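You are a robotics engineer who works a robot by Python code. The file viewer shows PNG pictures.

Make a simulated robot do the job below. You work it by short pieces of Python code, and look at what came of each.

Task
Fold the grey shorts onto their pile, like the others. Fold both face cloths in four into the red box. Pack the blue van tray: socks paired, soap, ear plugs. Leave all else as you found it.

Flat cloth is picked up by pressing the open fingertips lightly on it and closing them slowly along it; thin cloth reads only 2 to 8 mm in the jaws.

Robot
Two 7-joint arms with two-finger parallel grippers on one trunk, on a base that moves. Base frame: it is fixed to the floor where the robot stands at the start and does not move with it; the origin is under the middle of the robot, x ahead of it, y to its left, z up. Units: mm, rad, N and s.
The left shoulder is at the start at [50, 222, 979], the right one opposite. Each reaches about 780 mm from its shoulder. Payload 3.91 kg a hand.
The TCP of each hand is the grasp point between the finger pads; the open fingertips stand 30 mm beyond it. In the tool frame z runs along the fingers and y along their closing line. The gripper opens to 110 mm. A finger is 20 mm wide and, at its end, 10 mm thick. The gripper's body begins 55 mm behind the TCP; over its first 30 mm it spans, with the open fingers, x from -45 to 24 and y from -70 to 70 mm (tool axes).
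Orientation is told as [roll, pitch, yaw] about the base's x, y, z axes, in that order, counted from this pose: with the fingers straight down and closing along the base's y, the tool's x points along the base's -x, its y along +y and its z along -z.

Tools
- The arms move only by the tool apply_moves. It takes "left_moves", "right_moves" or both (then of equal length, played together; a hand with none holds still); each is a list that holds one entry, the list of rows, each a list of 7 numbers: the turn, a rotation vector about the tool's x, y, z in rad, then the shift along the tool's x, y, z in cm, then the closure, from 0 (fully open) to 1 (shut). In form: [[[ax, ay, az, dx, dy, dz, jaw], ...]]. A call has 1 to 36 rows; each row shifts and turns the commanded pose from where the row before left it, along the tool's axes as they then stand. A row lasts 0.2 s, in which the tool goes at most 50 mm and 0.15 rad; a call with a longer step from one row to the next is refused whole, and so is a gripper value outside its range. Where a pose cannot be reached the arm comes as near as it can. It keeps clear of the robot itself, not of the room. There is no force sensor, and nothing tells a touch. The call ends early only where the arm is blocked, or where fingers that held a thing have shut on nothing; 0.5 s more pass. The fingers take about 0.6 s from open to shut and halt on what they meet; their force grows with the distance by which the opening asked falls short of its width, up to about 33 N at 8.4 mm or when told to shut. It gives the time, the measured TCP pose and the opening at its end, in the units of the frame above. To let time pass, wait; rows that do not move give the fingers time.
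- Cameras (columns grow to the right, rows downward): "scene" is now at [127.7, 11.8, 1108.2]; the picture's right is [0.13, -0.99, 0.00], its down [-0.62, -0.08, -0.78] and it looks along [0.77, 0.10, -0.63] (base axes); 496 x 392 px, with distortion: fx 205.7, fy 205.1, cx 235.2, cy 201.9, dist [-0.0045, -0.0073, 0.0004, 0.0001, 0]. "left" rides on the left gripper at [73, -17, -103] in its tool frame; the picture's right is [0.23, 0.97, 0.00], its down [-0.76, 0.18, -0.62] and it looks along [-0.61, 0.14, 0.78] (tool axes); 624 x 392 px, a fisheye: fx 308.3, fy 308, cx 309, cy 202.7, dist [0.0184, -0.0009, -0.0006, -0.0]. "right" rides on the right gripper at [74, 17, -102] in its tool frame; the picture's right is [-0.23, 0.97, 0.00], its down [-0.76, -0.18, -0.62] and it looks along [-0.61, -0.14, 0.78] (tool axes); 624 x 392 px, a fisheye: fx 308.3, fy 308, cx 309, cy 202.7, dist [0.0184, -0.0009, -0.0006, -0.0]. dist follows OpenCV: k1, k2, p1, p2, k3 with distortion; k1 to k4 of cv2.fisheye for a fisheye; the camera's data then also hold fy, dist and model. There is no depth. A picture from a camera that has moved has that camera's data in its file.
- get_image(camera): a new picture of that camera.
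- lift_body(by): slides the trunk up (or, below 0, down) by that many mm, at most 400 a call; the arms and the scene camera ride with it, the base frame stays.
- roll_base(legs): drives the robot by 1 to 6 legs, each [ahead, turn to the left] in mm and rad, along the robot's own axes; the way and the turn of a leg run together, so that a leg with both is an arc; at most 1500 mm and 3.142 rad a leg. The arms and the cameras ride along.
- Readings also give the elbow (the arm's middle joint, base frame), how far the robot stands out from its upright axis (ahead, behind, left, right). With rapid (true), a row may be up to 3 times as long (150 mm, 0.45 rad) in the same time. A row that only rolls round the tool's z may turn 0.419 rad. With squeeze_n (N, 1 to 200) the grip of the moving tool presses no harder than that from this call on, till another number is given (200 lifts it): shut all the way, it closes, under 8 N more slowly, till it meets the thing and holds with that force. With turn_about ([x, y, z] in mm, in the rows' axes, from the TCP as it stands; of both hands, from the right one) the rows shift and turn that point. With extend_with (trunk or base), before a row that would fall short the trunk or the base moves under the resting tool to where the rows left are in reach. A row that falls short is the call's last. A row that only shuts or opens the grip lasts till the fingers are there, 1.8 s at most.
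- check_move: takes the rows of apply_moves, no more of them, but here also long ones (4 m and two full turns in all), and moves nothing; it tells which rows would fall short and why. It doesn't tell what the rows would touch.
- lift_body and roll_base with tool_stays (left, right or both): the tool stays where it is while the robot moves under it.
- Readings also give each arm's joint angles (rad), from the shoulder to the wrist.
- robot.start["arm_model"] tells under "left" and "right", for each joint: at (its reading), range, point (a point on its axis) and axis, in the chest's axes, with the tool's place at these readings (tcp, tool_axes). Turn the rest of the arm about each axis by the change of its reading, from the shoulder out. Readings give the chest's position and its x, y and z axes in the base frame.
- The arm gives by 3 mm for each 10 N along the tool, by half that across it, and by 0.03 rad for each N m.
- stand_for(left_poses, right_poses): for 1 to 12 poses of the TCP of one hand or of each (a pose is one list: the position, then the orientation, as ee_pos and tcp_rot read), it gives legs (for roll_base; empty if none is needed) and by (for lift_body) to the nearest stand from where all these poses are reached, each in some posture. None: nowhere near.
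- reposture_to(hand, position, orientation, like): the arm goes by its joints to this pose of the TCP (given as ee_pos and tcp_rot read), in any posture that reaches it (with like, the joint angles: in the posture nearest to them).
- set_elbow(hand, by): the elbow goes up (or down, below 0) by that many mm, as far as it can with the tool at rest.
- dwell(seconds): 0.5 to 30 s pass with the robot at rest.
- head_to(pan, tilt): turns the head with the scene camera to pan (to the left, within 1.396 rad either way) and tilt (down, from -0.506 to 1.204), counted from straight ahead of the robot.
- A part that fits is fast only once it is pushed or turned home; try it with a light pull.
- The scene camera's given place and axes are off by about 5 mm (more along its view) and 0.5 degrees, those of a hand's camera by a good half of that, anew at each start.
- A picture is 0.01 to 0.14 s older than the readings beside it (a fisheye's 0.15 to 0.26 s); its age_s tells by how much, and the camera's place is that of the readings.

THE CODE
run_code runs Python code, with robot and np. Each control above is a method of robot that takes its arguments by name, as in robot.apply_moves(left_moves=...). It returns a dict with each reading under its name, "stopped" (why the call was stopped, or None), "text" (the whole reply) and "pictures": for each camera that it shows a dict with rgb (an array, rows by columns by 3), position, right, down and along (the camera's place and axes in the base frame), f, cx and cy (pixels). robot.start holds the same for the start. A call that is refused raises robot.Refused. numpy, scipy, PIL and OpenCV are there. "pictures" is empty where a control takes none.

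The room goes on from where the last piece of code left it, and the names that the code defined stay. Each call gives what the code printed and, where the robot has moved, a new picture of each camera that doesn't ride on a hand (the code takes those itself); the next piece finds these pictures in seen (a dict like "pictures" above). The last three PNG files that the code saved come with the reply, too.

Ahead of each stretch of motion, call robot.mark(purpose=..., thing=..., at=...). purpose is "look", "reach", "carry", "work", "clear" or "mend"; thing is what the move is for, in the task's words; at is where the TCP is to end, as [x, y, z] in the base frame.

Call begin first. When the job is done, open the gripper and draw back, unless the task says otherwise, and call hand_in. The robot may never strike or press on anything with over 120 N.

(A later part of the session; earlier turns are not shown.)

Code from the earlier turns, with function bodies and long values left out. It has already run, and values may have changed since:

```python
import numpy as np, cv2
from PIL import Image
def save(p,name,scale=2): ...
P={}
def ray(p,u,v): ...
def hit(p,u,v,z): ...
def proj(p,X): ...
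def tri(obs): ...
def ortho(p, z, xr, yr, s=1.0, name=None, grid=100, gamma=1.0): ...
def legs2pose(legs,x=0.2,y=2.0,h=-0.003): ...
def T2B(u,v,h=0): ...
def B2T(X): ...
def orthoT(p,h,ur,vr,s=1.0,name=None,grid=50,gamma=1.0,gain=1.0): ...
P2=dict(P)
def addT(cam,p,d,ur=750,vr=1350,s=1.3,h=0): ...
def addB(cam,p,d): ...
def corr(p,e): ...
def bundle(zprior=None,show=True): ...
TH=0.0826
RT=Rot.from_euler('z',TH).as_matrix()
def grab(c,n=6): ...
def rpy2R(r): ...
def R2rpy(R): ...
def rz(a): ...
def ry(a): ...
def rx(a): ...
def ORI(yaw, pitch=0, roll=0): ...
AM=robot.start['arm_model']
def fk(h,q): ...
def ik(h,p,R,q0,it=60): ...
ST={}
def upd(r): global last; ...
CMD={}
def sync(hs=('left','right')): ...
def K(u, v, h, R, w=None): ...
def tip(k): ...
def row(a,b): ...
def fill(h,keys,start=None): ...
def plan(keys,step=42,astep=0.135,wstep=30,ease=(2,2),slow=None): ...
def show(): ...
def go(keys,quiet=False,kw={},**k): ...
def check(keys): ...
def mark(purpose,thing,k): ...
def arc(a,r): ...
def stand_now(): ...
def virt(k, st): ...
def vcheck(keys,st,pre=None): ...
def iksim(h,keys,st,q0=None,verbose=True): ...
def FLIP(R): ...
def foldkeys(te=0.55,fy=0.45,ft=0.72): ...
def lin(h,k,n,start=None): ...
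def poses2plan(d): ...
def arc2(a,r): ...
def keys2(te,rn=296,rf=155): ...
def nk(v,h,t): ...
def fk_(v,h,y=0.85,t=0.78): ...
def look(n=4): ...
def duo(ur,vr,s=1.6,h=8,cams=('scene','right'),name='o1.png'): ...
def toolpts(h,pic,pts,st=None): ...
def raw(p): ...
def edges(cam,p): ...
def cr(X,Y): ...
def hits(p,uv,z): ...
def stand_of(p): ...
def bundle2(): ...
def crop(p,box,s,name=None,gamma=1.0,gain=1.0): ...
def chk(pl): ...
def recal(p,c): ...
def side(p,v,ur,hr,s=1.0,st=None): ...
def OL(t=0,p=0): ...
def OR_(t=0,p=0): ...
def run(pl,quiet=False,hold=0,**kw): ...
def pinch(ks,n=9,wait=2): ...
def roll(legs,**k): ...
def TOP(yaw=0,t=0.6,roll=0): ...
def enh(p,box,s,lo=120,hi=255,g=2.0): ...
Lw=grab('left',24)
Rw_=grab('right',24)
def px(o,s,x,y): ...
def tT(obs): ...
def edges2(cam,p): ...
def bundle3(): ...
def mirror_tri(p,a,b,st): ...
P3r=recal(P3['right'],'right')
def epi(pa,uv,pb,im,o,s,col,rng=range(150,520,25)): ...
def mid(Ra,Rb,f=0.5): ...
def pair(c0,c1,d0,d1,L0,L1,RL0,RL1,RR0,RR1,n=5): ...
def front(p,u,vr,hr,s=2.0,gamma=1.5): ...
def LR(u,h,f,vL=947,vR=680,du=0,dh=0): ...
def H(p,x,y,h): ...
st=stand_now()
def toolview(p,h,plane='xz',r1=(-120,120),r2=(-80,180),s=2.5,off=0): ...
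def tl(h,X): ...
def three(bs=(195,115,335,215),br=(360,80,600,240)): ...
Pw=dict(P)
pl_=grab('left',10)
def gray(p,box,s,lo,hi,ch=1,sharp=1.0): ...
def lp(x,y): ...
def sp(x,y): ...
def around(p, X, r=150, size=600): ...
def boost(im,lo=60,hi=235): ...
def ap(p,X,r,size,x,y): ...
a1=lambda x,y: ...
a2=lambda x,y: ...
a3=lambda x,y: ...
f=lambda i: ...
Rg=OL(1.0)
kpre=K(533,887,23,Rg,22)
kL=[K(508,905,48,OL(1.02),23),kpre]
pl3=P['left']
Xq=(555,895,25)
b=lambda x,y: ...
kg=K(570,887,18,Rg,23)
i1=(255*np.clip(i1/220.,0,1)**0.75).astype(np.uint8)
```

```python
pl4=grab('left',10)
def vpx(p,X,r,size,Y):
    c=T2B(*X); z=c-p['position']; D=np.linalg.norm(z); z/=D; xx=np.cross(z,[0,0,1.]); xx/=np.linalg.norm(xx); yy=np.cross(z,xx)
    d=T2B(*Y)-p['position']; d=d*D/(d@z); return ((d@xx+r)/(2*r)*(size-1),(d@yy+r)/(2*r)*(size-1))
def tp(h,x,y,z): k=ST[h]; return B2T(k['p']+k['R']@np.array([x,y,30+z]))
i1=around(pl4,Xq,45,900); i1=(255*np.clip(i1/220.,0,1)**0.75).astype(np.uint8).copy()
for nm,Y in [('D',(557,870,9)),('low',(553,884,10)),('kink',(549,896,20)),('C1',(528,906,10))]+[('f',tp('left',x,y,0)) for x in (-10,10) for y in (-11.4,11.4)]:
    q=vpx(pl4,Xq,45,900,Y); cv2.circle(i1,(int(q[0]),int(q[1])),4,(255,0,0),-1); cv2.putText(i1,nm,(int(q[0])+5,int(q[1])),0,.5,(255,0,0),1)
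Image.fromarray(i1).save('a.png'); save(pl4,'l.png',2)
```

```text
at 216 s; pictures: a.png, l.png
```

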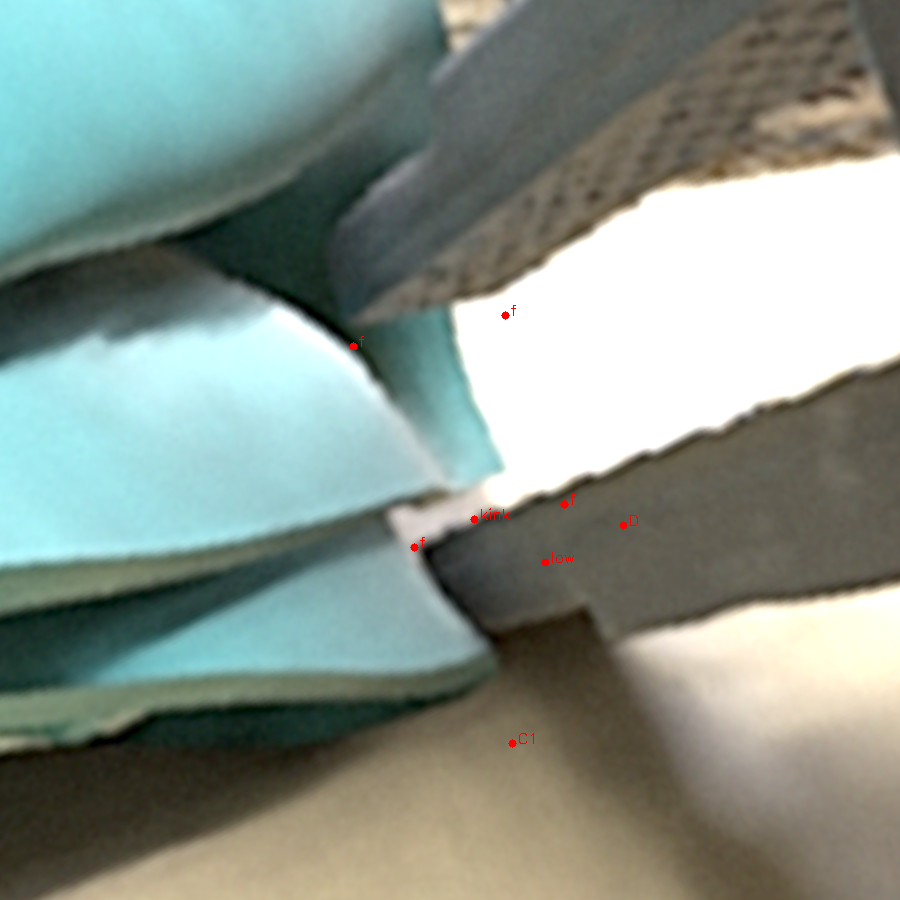

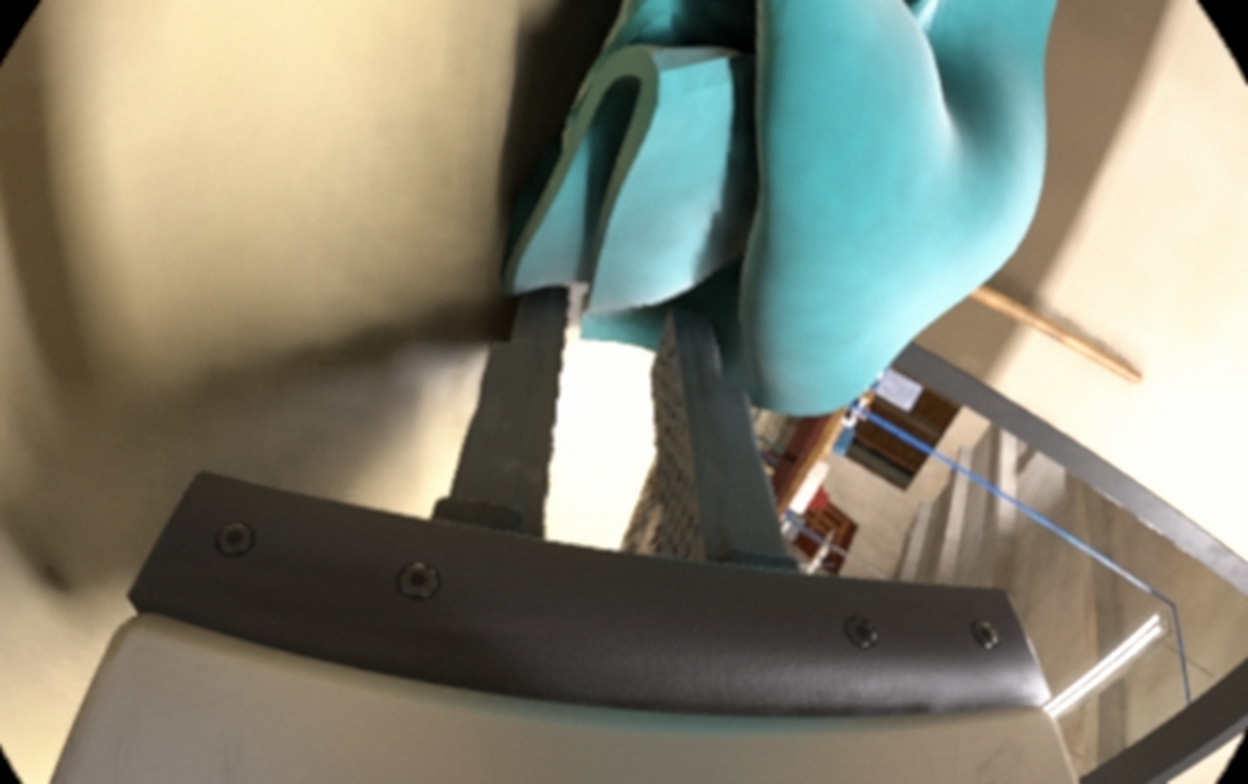

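```python
b=lambda x,y: ap(pl4,Xq,45,900,x,y)
for nm,xy,hs in [('D',(503,468),(5,9,13,17)),('kink',(440,490),(12,16,20,24)),('C1',(497,660),(6,10,14)),('wall edge',(452,305),(25,35,45))]:
    p_,uv=b(*xy); print(nm,[(H(p_,*uv,h).tolist(),tl('left',H(p_,*uv,h)).tolist()) for h in hs])
print('C2 now',H(pl4,655/2,50/2,39),'before',H(pl3,752/2,45/2,39))
print('lower tip',tp('left',10,-11.4,0),tp('left',-10,-11.4,0),'upper',tp('left',10,11.4,0),tp('left',10,21.4,0))
Image.fromarray(np.hstack([orthoT(p_,12,(500,620),(850,980),5,grid=10) for p_ in (pl3,pl4)])).save('o1.png')
```

```text
D [([585.0, 867.3, 5.0], [-18.0, -4.0, 24.0]), ([577.7, 872.4, 9.0], [-13.0, -4.0, 16.0]), ([570.3, 877.6, 13.0], [-8.0, -5.0, 7.0]), ([563.0, 882.8, 17.0], [-3.0, -6.0, -1.0])]
kink [([571.0, 886.0, 12.0], [0.0, -6.0, 8.0]), ([563.7, 890.6, 16.0], [5.0, -6.0, 0.0]), ([556.5, 895.2, 20.0], [9.0, -7.0, -8.0]), ([549.2, 899.8, 24.0], [14.0, -7.0, -16.0])]
C1 [([545.0, 895.8, 6.0], [10.0, -25.0, -10.0]), ([539.7, 899.5, 10.0], [14.0, -24.0, -17.0]), ([534.5, 903.2, 14.0], [17.0, -24.0, -23.0])]
wall edge [([595.4, 868.6, 25.0], [-17.0, 19.0, 22.0]), ([568.5, 886.0, 35.0], [0.0, 12.0, -6.0]), ([541.6, 903.4, 45.0], [18.0, 6.0, -34.0])]
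C2 now [523.3 957.1  39. ] before [529.1 961.2  39. ]
lower tip [560.73212622 895.7459882   11.66004386] [560.71605275 875.74599465  11.66004386] upper [573.08936121 895.73605702  30.82090617] [578.50920112 895.73170123  39.22479315]
at 216 s; pictures: o1.png
```

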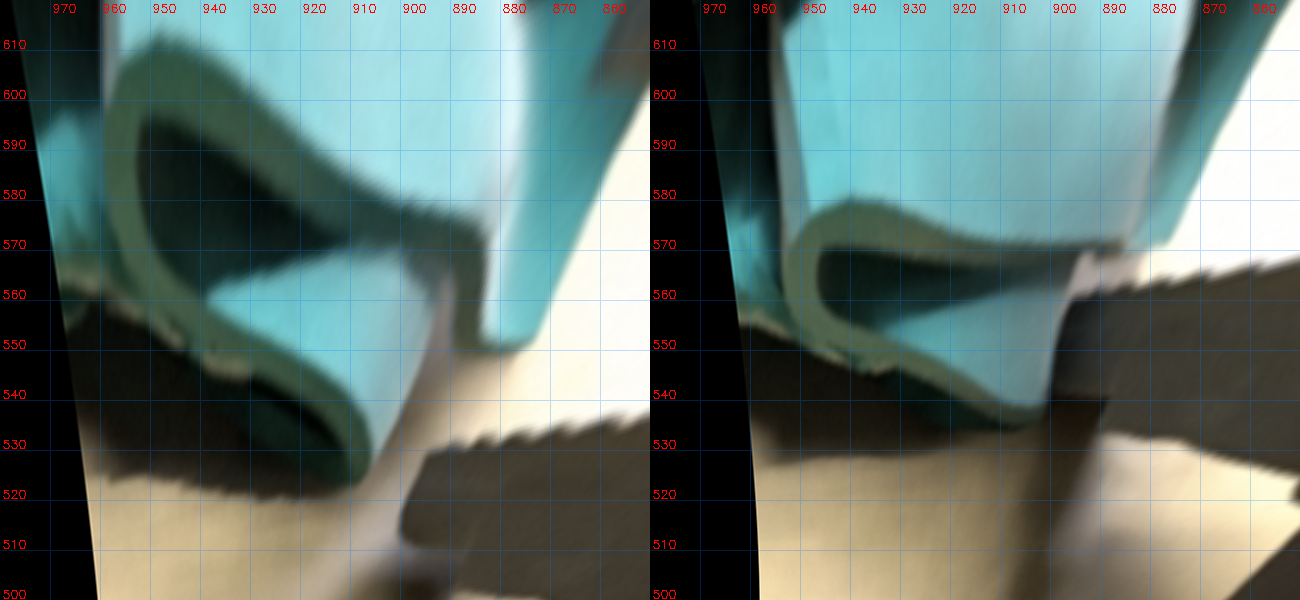

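```python
kg=K(579,887,17.3,Rg,13)
mark('reach','teal face cloth',kg)
run(plan(dict(left=[K(566,887,17.3,Rg,13),kg]),step=8,wstep=5),hold=2)
pl5=grab('left',8)
i1=around(pl5,(565,895,25),45,900); i1=(255*np.clip(i1/220.,0,1)**0.75).astype(np.uint8).copy()
Image.fromarray(i1).save('a.png')
```

```text
NOTE ["left joints allow a turn about the tool's z of: [3.316, -3.491]"]
rows 8
left tip [578.2 886.7  17.8] cmd [579.  887.   17.3] ang err 0.002 w 13.4 q [ 1.3   0.03 -2.08  0.66  0.55 -0.79  0.21] elb [ 228. 1077.  277.]
right tip [237.  958.8 179.6] cmd [237.1 958.9 179.5] ang err 0.000 w 29.4 q [ 2.43 -0.16 -2.56  1.85 -2.42 -0.39 -0.14] elb [ 39. 739. 578.]
chest [-154.  972.  367.] hd -0.302 t 218.6
at 219 s; pictures: scene, a.png
```

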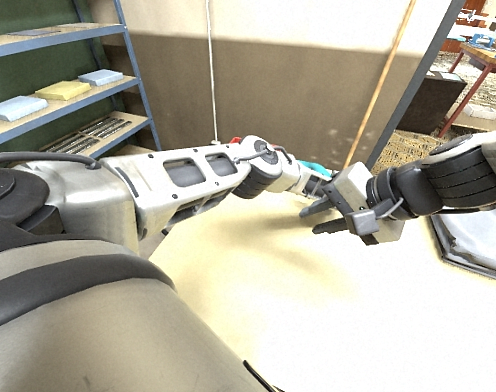

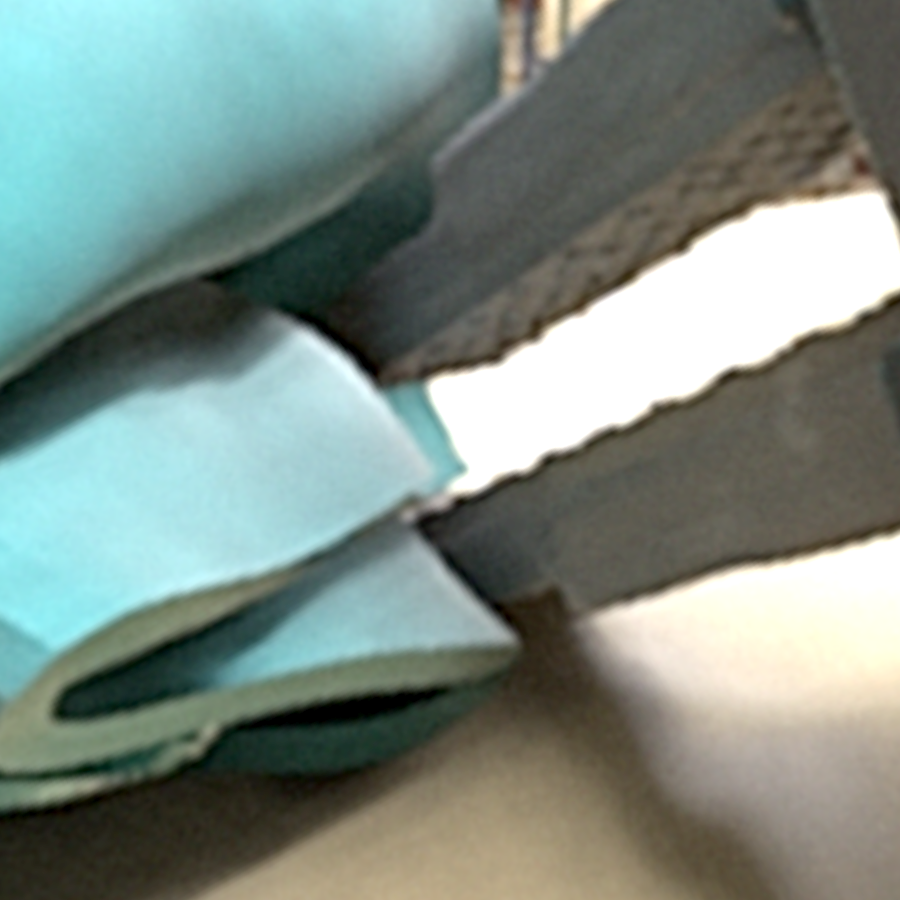

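```python
w1=lambda x,y: ap(Lw,(600,975,25),115,900,x,y); w2=lambda x,y: ap(P3r,(580,1000,30),115,900,x-900,y)
w3=lambda x,y: ap(Pw['left'],(600,1030,30),100,700,x,y); w4=lambda x,y: ap(Rw_,(600,975,25),115,700,x-700,y)
for nm,o in [('apex-a',[w1(333,105),w2(1113,405)]),('E-a',[w1(465,220),w2(1113,405)]),('E-b',[w1(465,220),w2(1160,365)]),('G',[w1(615,258),w2(1142,288),w3(180,291),w4(1167,288)]),('front-left',[w1(150,345),w2(1325,690)]),('apex r',[w1(333,105),w4(945,130)])]:
    print(nm); tT(o)
Xe=(610,1045,40)
vs=[Lw,P3r,Pw['left'],pl_,P2['left'],P2['right']]
ims=[f(around(p_,Xe,70,560)) for p_ in vs]
Image.fromarray(np.vstack([np.hstack(ims[:3]),np.hstack(ims[3:])])).save('a.png')
```

```text
apex-a
[ 596.1 1052.3   75.4] [array([0.8, 4.3]), array([ 2.9, -6. ])]
E-a
[ 631.4 1048.6   25.9] [array([0.7, 4.7]), array([ 2.8, -5.8])]
E-b
[ 625.9 1034.2   40.4] [array([0.6, 4.1]), array([ 2.5, -5.1])]
G
[ 666.1 1025.1   17. ] [array([-0. ,  6.7]), array([-0.1, -1.8]), array([-0.4,  0.3]), array([-0.7, -3.3])]
front-left
[ 533.5 1035.2   28.2] [array([0.2, 4.9]), array([ 3.5, -6.1])]
apex r
[ 597.1 1066.9   66.9] [array([-1.9,  6.2]), array([ 0.3, -3.4])]
at 219 s; pictures: a.png
```

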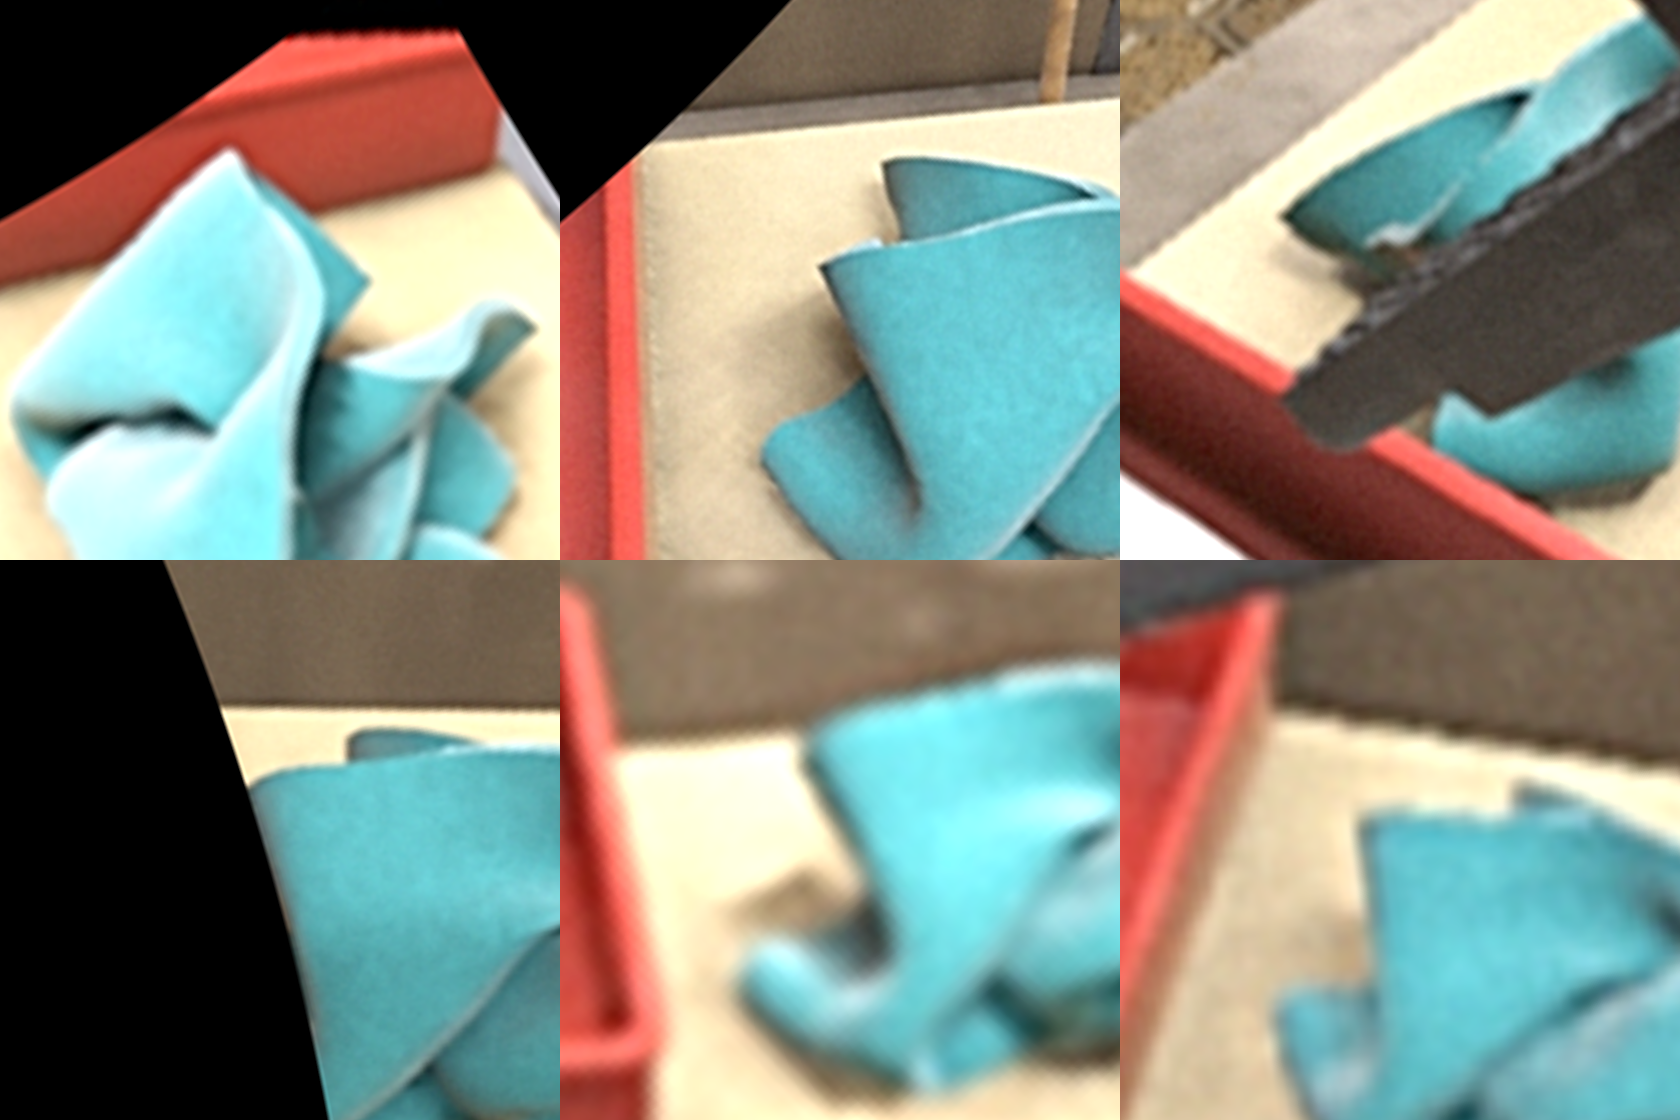

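```python
Rg=OL(1.1)
kL=[K(540,886,24,OL(1.0),18),K(505,905,36,OL(1.05),26),K(497,945,40,Rg,32)]
iksim('left',kL,st)
mark('mend','teal face cloth',kL[-1])
run(plan(dict(left=kL),step=25),hold=2)
pl6=grab('left',8); P['scene']=grab('scene',4)
i1=around(pl6,(540,945,25),75,1000); i1=(255*np.clip(i1/220.,0,1)**0.75).astype(np.uint8).copy()
Image.fromarray(i1[100:850]).save('a.png'); save(pl6,'l.png',2)
```

```text
l [540. 886.  24.] err 0 0.00 [ 1.37  0.13 -2.1   0.98  0.49 -0.97  0.35] reach 536 elb [ 242. 1102.  297.] wr [355. 886. 143.]
l [505. 905.  36.] err 0 0.00 [ 1.42  0.23 -2.14  1.27  0.38 -1.14  0.49] reach 495 elb [ 250. 1132.  312.] wr [314. 905. 146.]
l [497. 945.  40.] err 0 0.00 [ 1.44  0.35 -2.18  1.44  0.26 -1.2   0.58] reach 468 elb [ 254. 1167.  318.] wr [301. 945. 140.]
NOTE ["left joints allow a turn about the tool's z of: [3.84, -3.84]"]
rows 9
left tip [496.3 944.6  40.3] cmd [497. 945.  40.] ang err 0.006 w 31.0 q [ 1.45  0.34 -2.19  1.44  0.28 -1.19  0.58] elb [ 254. 1166.  320.]
right tip [237.  958.8 179.7] cmd [237.1 958.9 179.5] ang err 0.002 w 29.4 q [ 2.44 -0.16 -2.56  1.85 -2.42 -0.39 -0.14] elb [ 39. 739. 578.]
chest [-154.  972.  367.] hd -0.302 t 220.6
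at 221 s; pictures: scene, a.png, l.png
```

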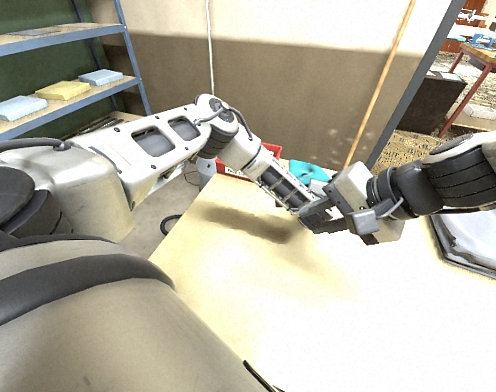

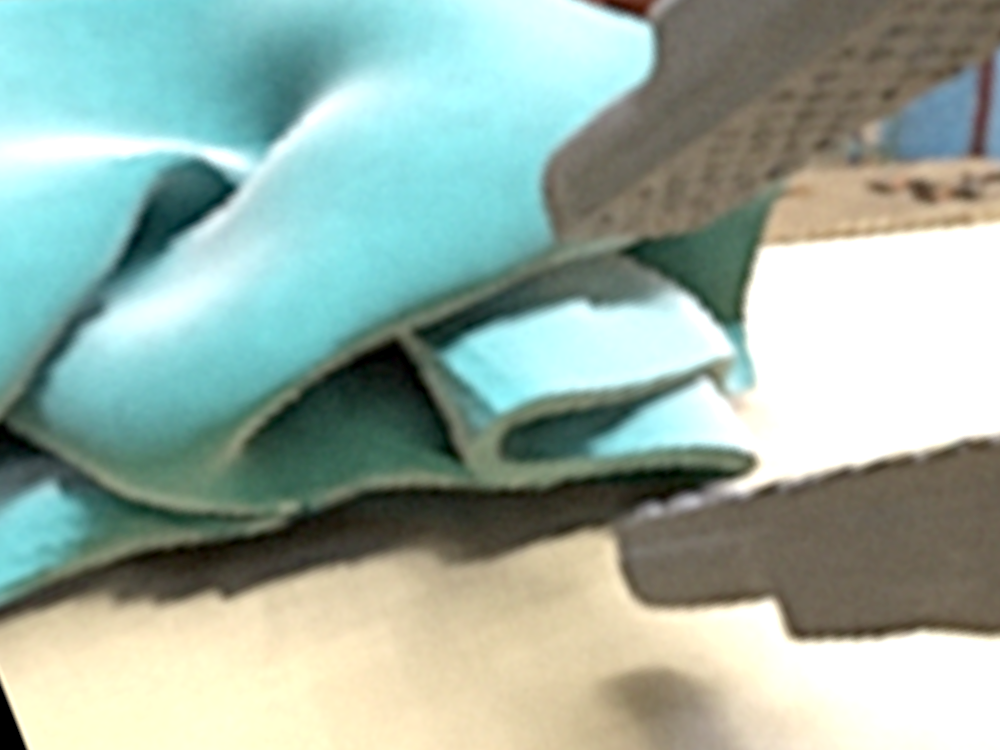

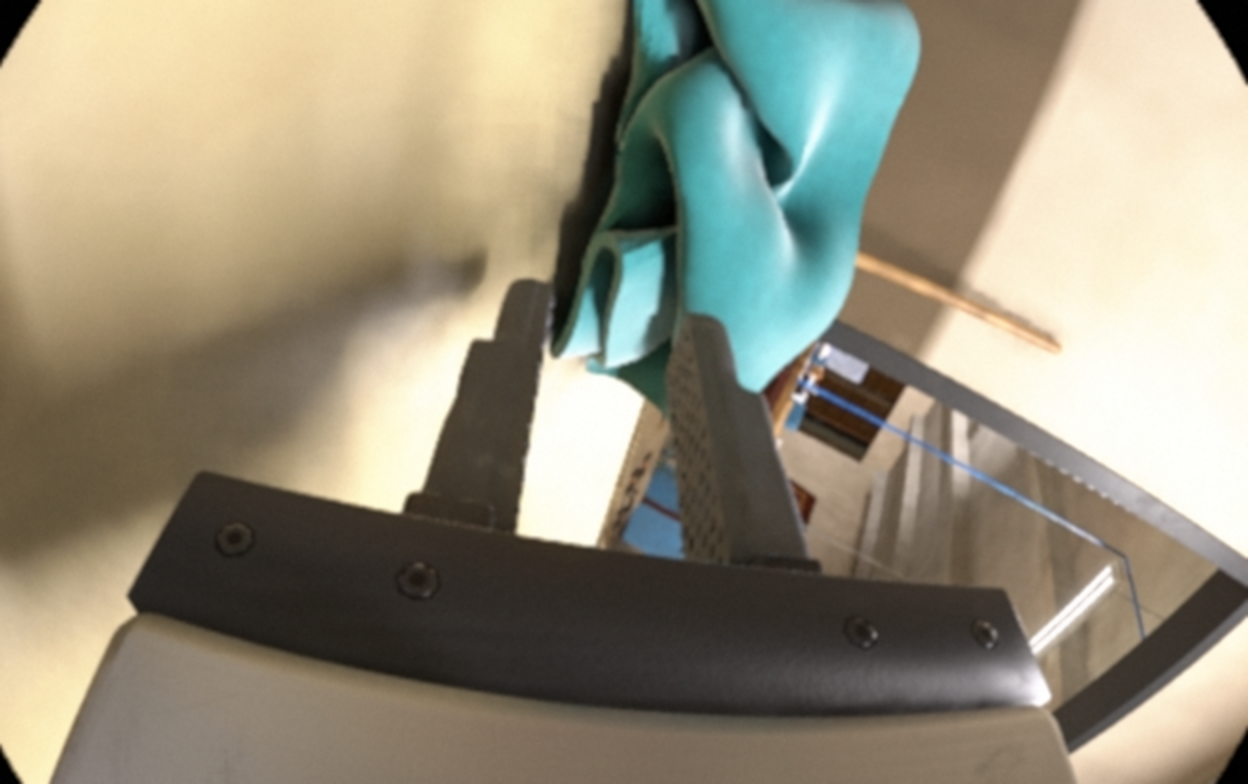

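```python
c=lambda x,y: ap(pl6,(540,945,25),75,1000,x,y+100); e5=lambda x,y: ap(pl5,(565,895,25),45,900,x,y)
print('U inner'); tT([c(498,445),e5(57,705)])
print('U top'); tT([c(497,414),e5(55,650)])
print('C1'); tT([c(755,462),e5(520,650)])
print('D'); tT([c(752,385),e5(467,470)])
for nm,xy in [('Ubottom',(520,490)),('Utop',(560,395)),('cover',(480,295))]:
    p_,uv=c(*xy); d=ray(p_,*uv); o=B2T(p_['position']); dT=RT.T@d
    print(nm,[np.round(o+dT*(u-o[0])/dT[0],1).tolist() for u in (525,535,545,555)])
```

```text
U inner
[563.3 935.9   9.4] [array([ 2., -1.]), array([-3.6,  1.8])]
U top
[563.8 935.6  14.7] [array([ 1.7, -0.8]), array([-3.1,  1.4])]
C1
[572.3 876.8  -7.5] [array([ 1.5, -2.9]), array([-2.6,  4.6])]
D
[591.5 868.2   4.6] [array([ 5.2, -4.4]), array([-8.5,  6.5])]
Ubottom [[525.0, 948.8, 16.7], [535.0, 943.9, 12.0], [545.0, 939.1, 7.4], [555.0, 934.3, 2.8]]
Utop [[525.0, 942.6, 29.9], [535.0, 937.4, 26.2], [545.0, 932.2, 22.4], [555.0, 926.9, 18.7]]
cover [[525.0, 954.8, 45.6], [535.0, 950.3, 42.8], [545.0, 945.9, 40.1], [555.0, 941.5, 37.4]]
at 221 s; pictures: none, as the robot has not moved
```

```python
ps=grab('scene',10)
i1=around(ps,(540,960,25),110,770)
for u in (510,520,530,540,550):
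    for xy,col in [((497,414),(255,0,0)),((475,482),(0,0,255))]:
        p_,uv=c(*xy); d=ray(p_,*uv); o=B2T(p_['position']); dT=RT.T@d; Y=o+dT*(u-o[0])/dT[0]
        q=vpx(ps,(540,960,25),110,770,Y); cv2.circle(i1,(int(q[0]),int(q[1])),3,col,-1); cv2.putText(i1,str(u),(int(q[0])+4,int(q[1])),0,.4,col,1)
        print(u,np.round(Y))
Image.fromarray(i1).save('a.png')
```

```text
510 [510. 959.  34.]
510 [510. 962.  26.]
520 [520. 955.  30.]
520 [520. 958.  21.]
530 [530. 950.  27.]
530 [530. 953.  17.]
540 [540. 945.  23.]
540 [540. 949.  12.]
550 [550. 941.  19.]
550 [550. 945.   8.]
at 221 s; pictures: a.png
```

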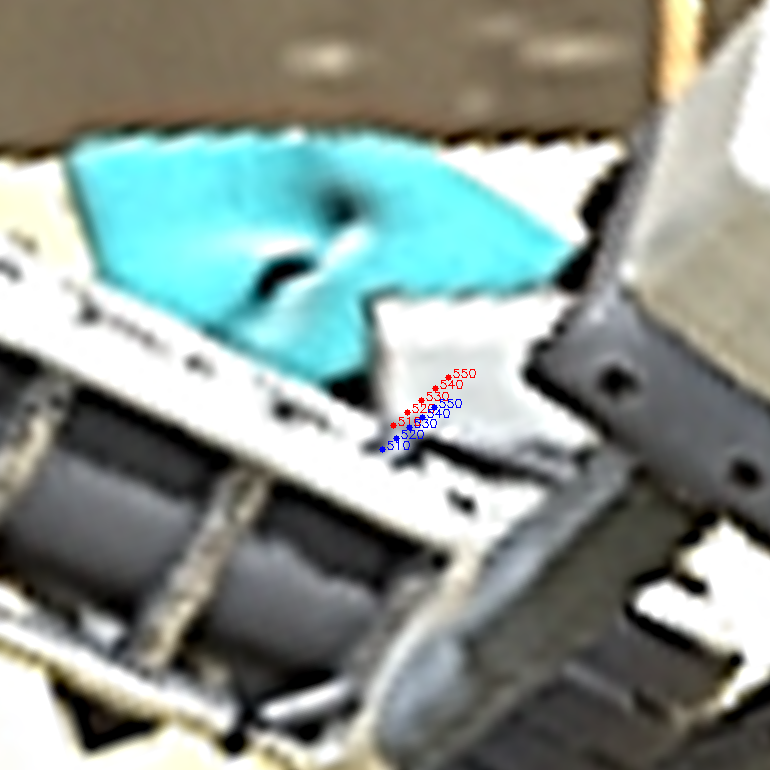

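```python
Rg=OL(1.2); kg=K(553,953,38.5,Rg,56)
kL=[K(520,953,39,Rg,56),kg]
iksim('left',kL,st)
mark('reach','teal face cloth',kg)
run(plan(dict(left=kL),step=18,wstep=12),hold=2)
pl7=grab('left',8)
i1=around(pl7,(540,950,30),60,900); i1=(255*np.clip(i1/220.,0,1)**0.75).astype(np.uint8).copy()
Image.fromarray(i1).save('a.png')
```

```text
l [520. 953.  39.] err 0 0.00 [ 1.4   0.32 -2.22  1.34  0.16 -1.18  0.65] reach 485 elb [ 252. 1162.  308.] wr [315. 953. 119.]
l [553. 953.  38.] err 0 0.00 [ 1.39  0.29 -2.21  1.18  0.18 -1.06  0.62] reach 510 elb [ 250. 1152.  303.] wr [348. 953. 118.]
NOTE ["left joints allow a turn about the tool's z of: [3.84, -3.84]"]
rows 8
left tip [552.4 952.7  38.5] cmd [553.  953.   38.5] ang err 0.006 w 55.0 q [ 1.36  0.31 -2.14  1.18  0.15 -1.06  0.57] elb [ 248. 1158.  296.]
right tip [237.1 958.9 179.6] cmd [237.1 958.9 179.5] ang err 0.000 w 29.4 q [ 2.43 -0.16 -2.56  1.85 -2.42 -0.38 -0.14] elb [ 39. 739. 578.]
chest [-154.  972.  368.] hd -0.302 t 222.3
at 222 s; pictures: scene, a.png
```

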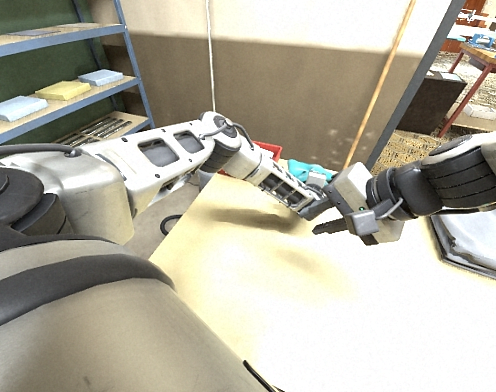

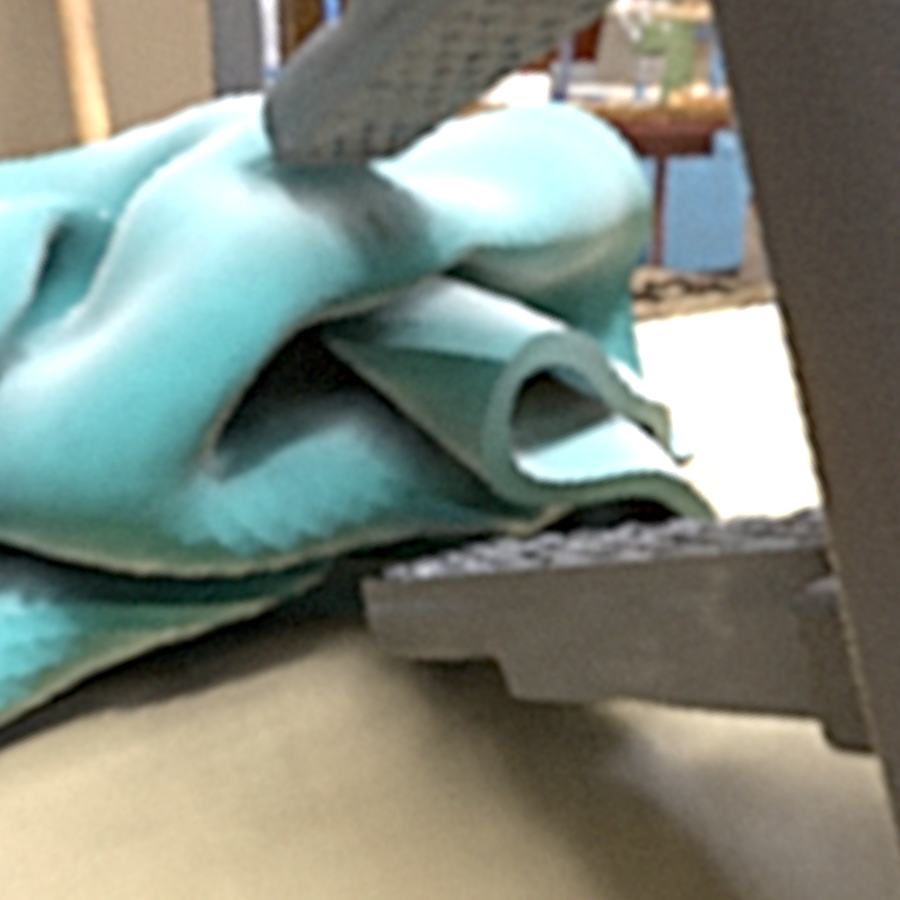

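```python
kc=K(550,953,29,OL(1.1),0)
kL=[K(520,951,29,OL(1.1),0),K(275,945,29,OL(1.05),0)]
RD=TOP(np.pi/2,0.7)
R_=ST['right']['R']
kR=[K(245,880,175,mid(R_,RD,.35),30),K(290,770,110,RD,36)]
iksim('left',[kc]+kL,st); iksim('right',kR+[K(295,860,15,RD,36)],st)
check(dict(left=kL,right=kR))
```

```text
l [550. 953.  29.] err 0 0.00 [ 1.37  0.32 -2.13  1.18  0.26 -1.01  0.49] reach 509 elb [ 250. 1161.  301.] wr [354. 953. 129.]
l [520. 951.  29.] err 0 0.00 [ 1.38  0.35 -2.13  1.32  0.23 -1.11  0.53] reach 487 elb [ 251. 1169.  304.] wr [324. 951. 129.]
l [275. 945.  29.] err 0 0.00 [ 1.26  0.28 -2.16  2.03  0.18 -1.89  0.75] reach 344 elb [ 240. 1151.  267.] wr [ 84. 945. 139.]
r [245. 880. 175.] err 24 0.06 [ 2.31  0.11 -2.55  1.81 -2.84 -0.49  0.5 ] reach 392 elb [ 42. 655. 554.] wr [219. 772. 359.]
r [290. 770. 110.] err 53 0.22 [ 1.91  0.3  -2.55  1.34 -2.84 -0.87  1.09] reach 484 elb [ 68. 588. 447.] wr [292. 646. 274.]
r [295. 860.  15.] err 24 0.12 [ 1.7   0.11 -2.55  1.27 -2.84 -0.65  1.07] reach 495 elb [105. 636. 388.] wr [286. 725. 182.]
right hand would fall short: row 1, 2 (row 1: joint 3, 5 at its end (1 is at the shoulder); short by 24.0 mm and 0.14 rad; another posture of the arm reaches the last pose; with extend_with the robot looks for a place from which the rows are in reach)
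at 222 s; pictures: scene
```

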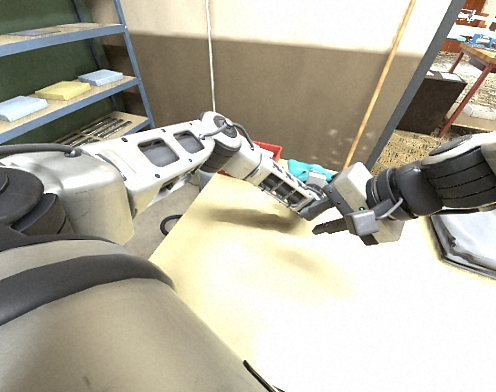

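```python
for h in ['left','right']: print(h,[np.round(j['range'],2).tolist() for j in robot.start['arm_model'][h]['joints']] if 'joints' in robot.start['arm_model'][h] else robot.start['arm_model'][h].keys())
def allsol(h,k,st,n=60,seed=0):
    rng=np.random.default_rng(seed); cp=T2B(st[0],st[1],st[3]); cR=rz(st[2]+TH); out=[]
    for i in range(n):
        q=ST[h]['q']+rng.normal(0,1,7)*[.3,.3,.3,.3,2,1,2]
        q=np.clip(q,LIM[h][:,0]+.1,LIM[h][:,1]-.1)
        for _ in range(3): q,ep,er=ik(h,cR.T@(k['p']-cp),cR.T@k['R'],q)
        if ep<1 and er<.01 and all(np.abs(q[4:]-o[4:]).max()>.8 for o in out): out.append(q)
    for q in out: print('   ',np.round(q,2),'elb',np.round(B2T(cR@fk(h,q)[2][3]+cp)))
    return out
```

```text
left dict_keys(['at', 'range', 'point', 'axis', 'slides', 'tcp', 'tool_axes'])
right dict_keys(['at', 'range', 'point', 'axis', 'slides', 'tcp', 'tool_axes'])
at 222 s; pictures: none, as the robot has not moved
```

```python
LIM={h:np.array(AM[h]['range']) for h in ['left','right']}; print(np.round(LIM['left'].T,2)); print(np.round(LIM['right'].T,2))
for nm,R_ in [('TOP +v .7',TOP(np.pi/2,.7)),('TOP +v(1.2) .8',TOP(1.2,.8)),('ORI roll .7',ORI(0,0,.7)),('OR_ 0,.5',OR_(0,.5)),('OR_0',OR_(0)),('OL0',OL(0)),('OR_.8',OR_(.8)),('OL.8',OL(.8))]:
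    print(nm); allsol('right',K(295,860,15,R_),st,25)
```

```text
[[-1.15 -0.4  -2.57  0.03 -2.86 -2.01 -3.  ]
 [ 2.97  2.57  2.57  2.51  2.86  2.01  3.  ]]
[[-1.15 -0.4  -2.57  0.03 -2.86 -2.01 -3.  ]
 [ 2.97  2.57  2.57  2.51  2.86  2.01  3.  ]]
TOP +v .7
    [ 1.41  0.33 -1.97  1.22 -0.76  0.82 -1.43] elb [ 74. 586. 314.]
    [ 1.3   0.36 -1.78  1.22  2.16 -0.91  1.8 ] elb [ 64. 581. 288.]
TOP +v(1.2) .8
    [ 1.68  0.26 -2.49  1.49 -2.76 -0.32  1.12] elb [ 85. 596. 384.]
    [ 1.38  0.48 -1.98  1.49 -0.95  0.43 -1.03] elb [ 45. 550. 309.]
    [ 0.99  0.52 -1.4   1.49  1.64 -0.76  2.33] elb [  5. 552. 224.]
    [ 1.66  0.29 -2.44  1.49  0.25  0.3  -1.92] elb [ 82. 590. 378.]
ORI roll .7
    [ 1.68  0.12 -2.53  1.22  0.07  0.7   2.81] elb [104. 634. 383.]
    [ 1.31  0.36 -1.79  1.22 -0.97  0.9  -2.91] elb [ 64. 581. 290.]
    [ 1.26  0.37 -1.7   1.22  2.09 -0.94  0.26] elb [ 60. 580. 278.]
OR_ 0,.5
    [ 1.61  0.2  -2.22  1.28 -0.73  0.73  1.86] elb [ 97. 616. 366.]
    [ 1.27  0.32 -1.64  1.28  1.78 -1.04 -1.05] elb [ 68. 591. 280.]
OR_0
    [ 1.8  -0.17 -2.46  1.24 -0.91  0.84  2.32] elb [121. 720. 418.]
    [ 1.74 -0.11 -2.34  1.24  2.07 -0.92 -0.76] elb [121. 702. 403.]
OL0
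    [ 1.75 -0.12 -2.36  1.24 -1.04  0.9  -0.77] elb [121. 706. 406.]
    [ 1.56  0.02 -2.03  1.24  1.72 -1.13  2.47] elb [116. 668. 355.]
OR_.8
    [ 1.79 -0.14 -2.54  1.84 -2.69  0.94 -2.28] elb [120. 709. 414.]
    [ 1.79 -0.14 -2.55  1.84  0.45 -0.94  0.87] elb [120. 709. 414.]
    [ 1.02  0.35 -1.68  1.84  0.19 -1.26 -0.12] elb [ 36. 594. 216.]
OL.8
    [ 1.74 -0.08 -2.49  1.84 -2.7   0.98  0.79] elb [119. 693. 403.]
    [ 0.97  0.35 -1.62  1.84  0.17 -1.27  2.96] elb [ 28. 595. 204.]
    [ 1.75 -0.09 -2.5   1.84  0.44 -0.97 -2.35] elb [119. 694. 403.]
at 222 s; pictures: none, as the robot has not moved
```

```python
mark('reach','teal face cloth',kc)
run(plan(dict(left=[kc]),wstep=9),hold=1)
def repos(h,k,like=None):
    a=dict(hand=h,position=[float(x) for x in k['p']],orientation=[float(x) for x in R2rpy(k['R'])])
    if like is not None: a['like']=[float(x) for x in like]
    other='left' if h=='right' else 'right'; keep=dict(CMD[other]); w=CMD[h]['w']
    r=robot.reposture_to(**a); upd(r); CMD[h]=dict(p=k['p'].copy(),R=k['R'].copy(),w=w); CMD[other]=keep
    print('stopped',r['stopped']); show(); return r
RD=TOP(np.pi/2,0.7); kRp=K(300,745,120,RD,30)
sol=allsol('right',kRp,st,25)
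pl7=grab('left',6); save(pl7,'l.png',2)
```

```text
NOTE ["left joints allow a turn about the tool's z of: [3.665, -4.014]"]
rows 10
left tip [550.1 952.6  29.6] cmd [550. 953.  29.] ang err 0.004 w 11.8 q [ 1.37  0.32 -2.12  1.17  0.25 -1.01  0.49] elb [ 249. 1160.  299.]
right tip [236.9 958.8 179.7] cmd [237.1 958.9 179.5] ang err 0.002 w 29.4 q [ 2.43 -0.16 -2.56  1.85 -2.42 -0.38 -0.14] elb [ 39. 739. 578.]
chest [-154.  972.  368.] hd -0.302 t 224.4
    [ 1.66  0.55 -2.02  1.24 -0.6   1.09 -1.55] elb [ 36. 532. 383.]
    [ 1.61  0.57 -1.92  1.24  2.45 -1.12  1.63] elb [ 34. 529. 371.]
at 224 s; pictures: scene, l.png
```

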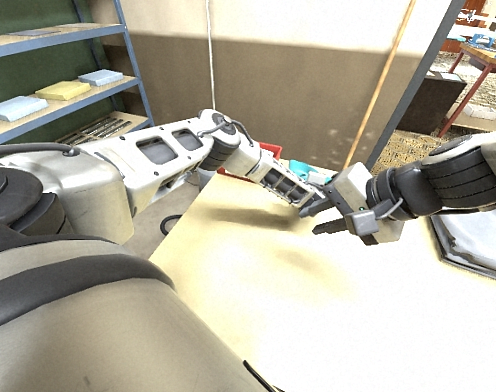

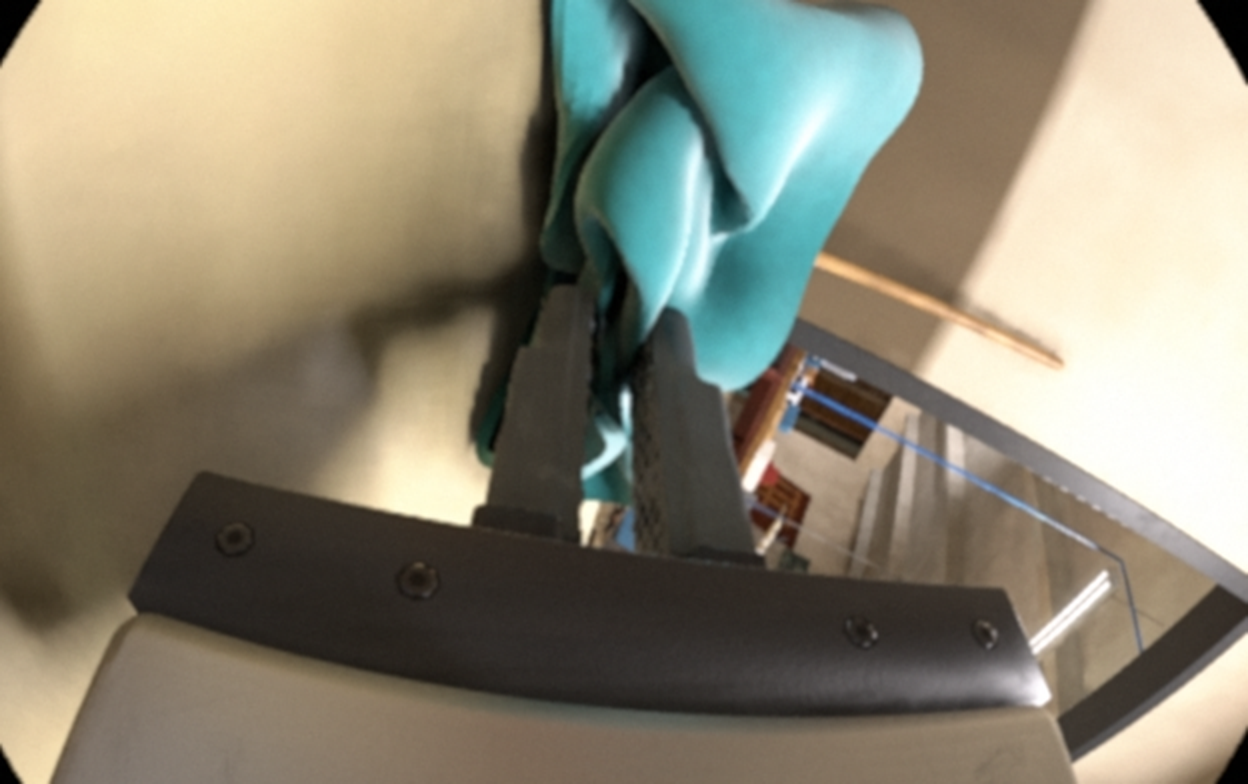

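```python
def jpath(h,q1,st,n=6):
    cp=T2B(st[0],st[1],st[3]); cR=rz(st[2]+TH); q0=ST[h]['q']
    for f_ in np.linspace(0,1,n):
        t,R,pts,_=fk(h,q0+(q1-q0)*f_); R=cR@R; t=cR@t+cp
        print('tip',np.round(B2T(t+30*R[:,2])),'cam',np.round(B2T(t+R@[74,17,-102])),'wr',np.round(B2T(cR@pts[5]+cp)),'elb',np.round(B2T(cR@pts[3]+cp)))
q1=np.array([1.85,0.42,-2.3,1.24,-0.33,0.98,-1.72])
cp=T2B(st[0],st[1],st[3]); cR=rz(st[2]+TH)
q1,ep,er=ik('right',cR.T@(kRp['p']-cp),cR.T@kRp['R'],q1); print(np.round(q1,2),ep,er)
jpath('right',q1,st)
```

```text
[ 1.81  0.46 -2.31  1.24 -0.3   1.02 -1.72] 0.007069141171515333 1.2112350389711529e-05
tip [237. 958. 179.] cam [148. 922. 297.] wr [199. 839. 360.] elb [ 39. 739. 578.]
tip [342. 932. 210.] cam [224. 920. 306.] wr [231. 818. 362.] elb [ 54. 696. 555.]
tip [399. 851. 200.] cam [289. 881. 301.] wr [261. 783. 357.] elb [ 64. 655. 525.]
tip [392. 774. 155.] cam [322. 825. 281.] wr [285. 734. 343.] elb [ 67. 617. 492.]
tip [344. 743. 116.] cam [326. 772. 265.] wr [299. 673. 320.] elb [ 61. 582. 455.]
tip [300. 745. 120.] cam [317. 717. 269.] wr [300. 603. 288.] elb [ 48. 550. 419.]
at 224 s; pictures: none, as the robot has not moved
```

```python
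mark('reach','teal face cloth',kRp)
r=repos('right',kRp,q1)
print([l for l in r['text'].split('\n') if not l.startswith(('time','left_','right_','trunk travel','robot x','stands out','chest','head pan'))])
if not r['stopped']:
    kL=[K(295,948,29,OL(1.0),0)]
    mark('carry','teal face cloth',kL[-1])
    run(plan(dict(left=kL),step=28,ease=(3,3)),hold=2)
    look(6); P10=dict(P)
    save(P['right'],'r.png',2); save(P['left'],'l.png',2)
    Image.fromarray(np.hstack([f(around(P['scene'],(330,960,30),130,700)),f(around(P['right'],(330,940,30),110,700))])).save('a.png')
```

```text
stopped None
left tip [549.9 952.6  29.9] cmd [550. 953.  29.] ang err 0.004 w 11.8 q [ 1.37  0.32 -2.12  1.18  0.25 -1.01  0.49] elb [ 249. 1161.  300.]
right tip [299.8 745.  120.2] cmd [300. 745. 120.] ang err 0.001 w 29.4 q [ 1.78  0.49 -2.24  1.24 -0.38  1.04 -1.68] elb [ 46. 545. 411.]
chest [-154.  972.  368.] hd -0.302 t 227.7
[]
NOTE ["left joints allow a turn about the tool's z of: [4.189, -3.491]"]
rows 15
left tip [294.9 947.9  30. ] cmd [295. 948.  29.] ang err 0.009 w 11.5 q [ 1.31  0.32 -2.15  2.02  0.23 -1.79  0.73] elb [ 245. 1163.  282.]
right tip [299.9 745.1 120. ] cmd [300. 745. 120.] ang err 0.004 w 29.4 q [ 1.78  0.49 -2.25  1.24 -0.38  1.03 -1.67] elb [ 46. 545. 411.]
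chest [-154.  972.  368.] hd -0.302 t 230.8
at 231 s; pictures: scene, r.png, l.png, a.png
```

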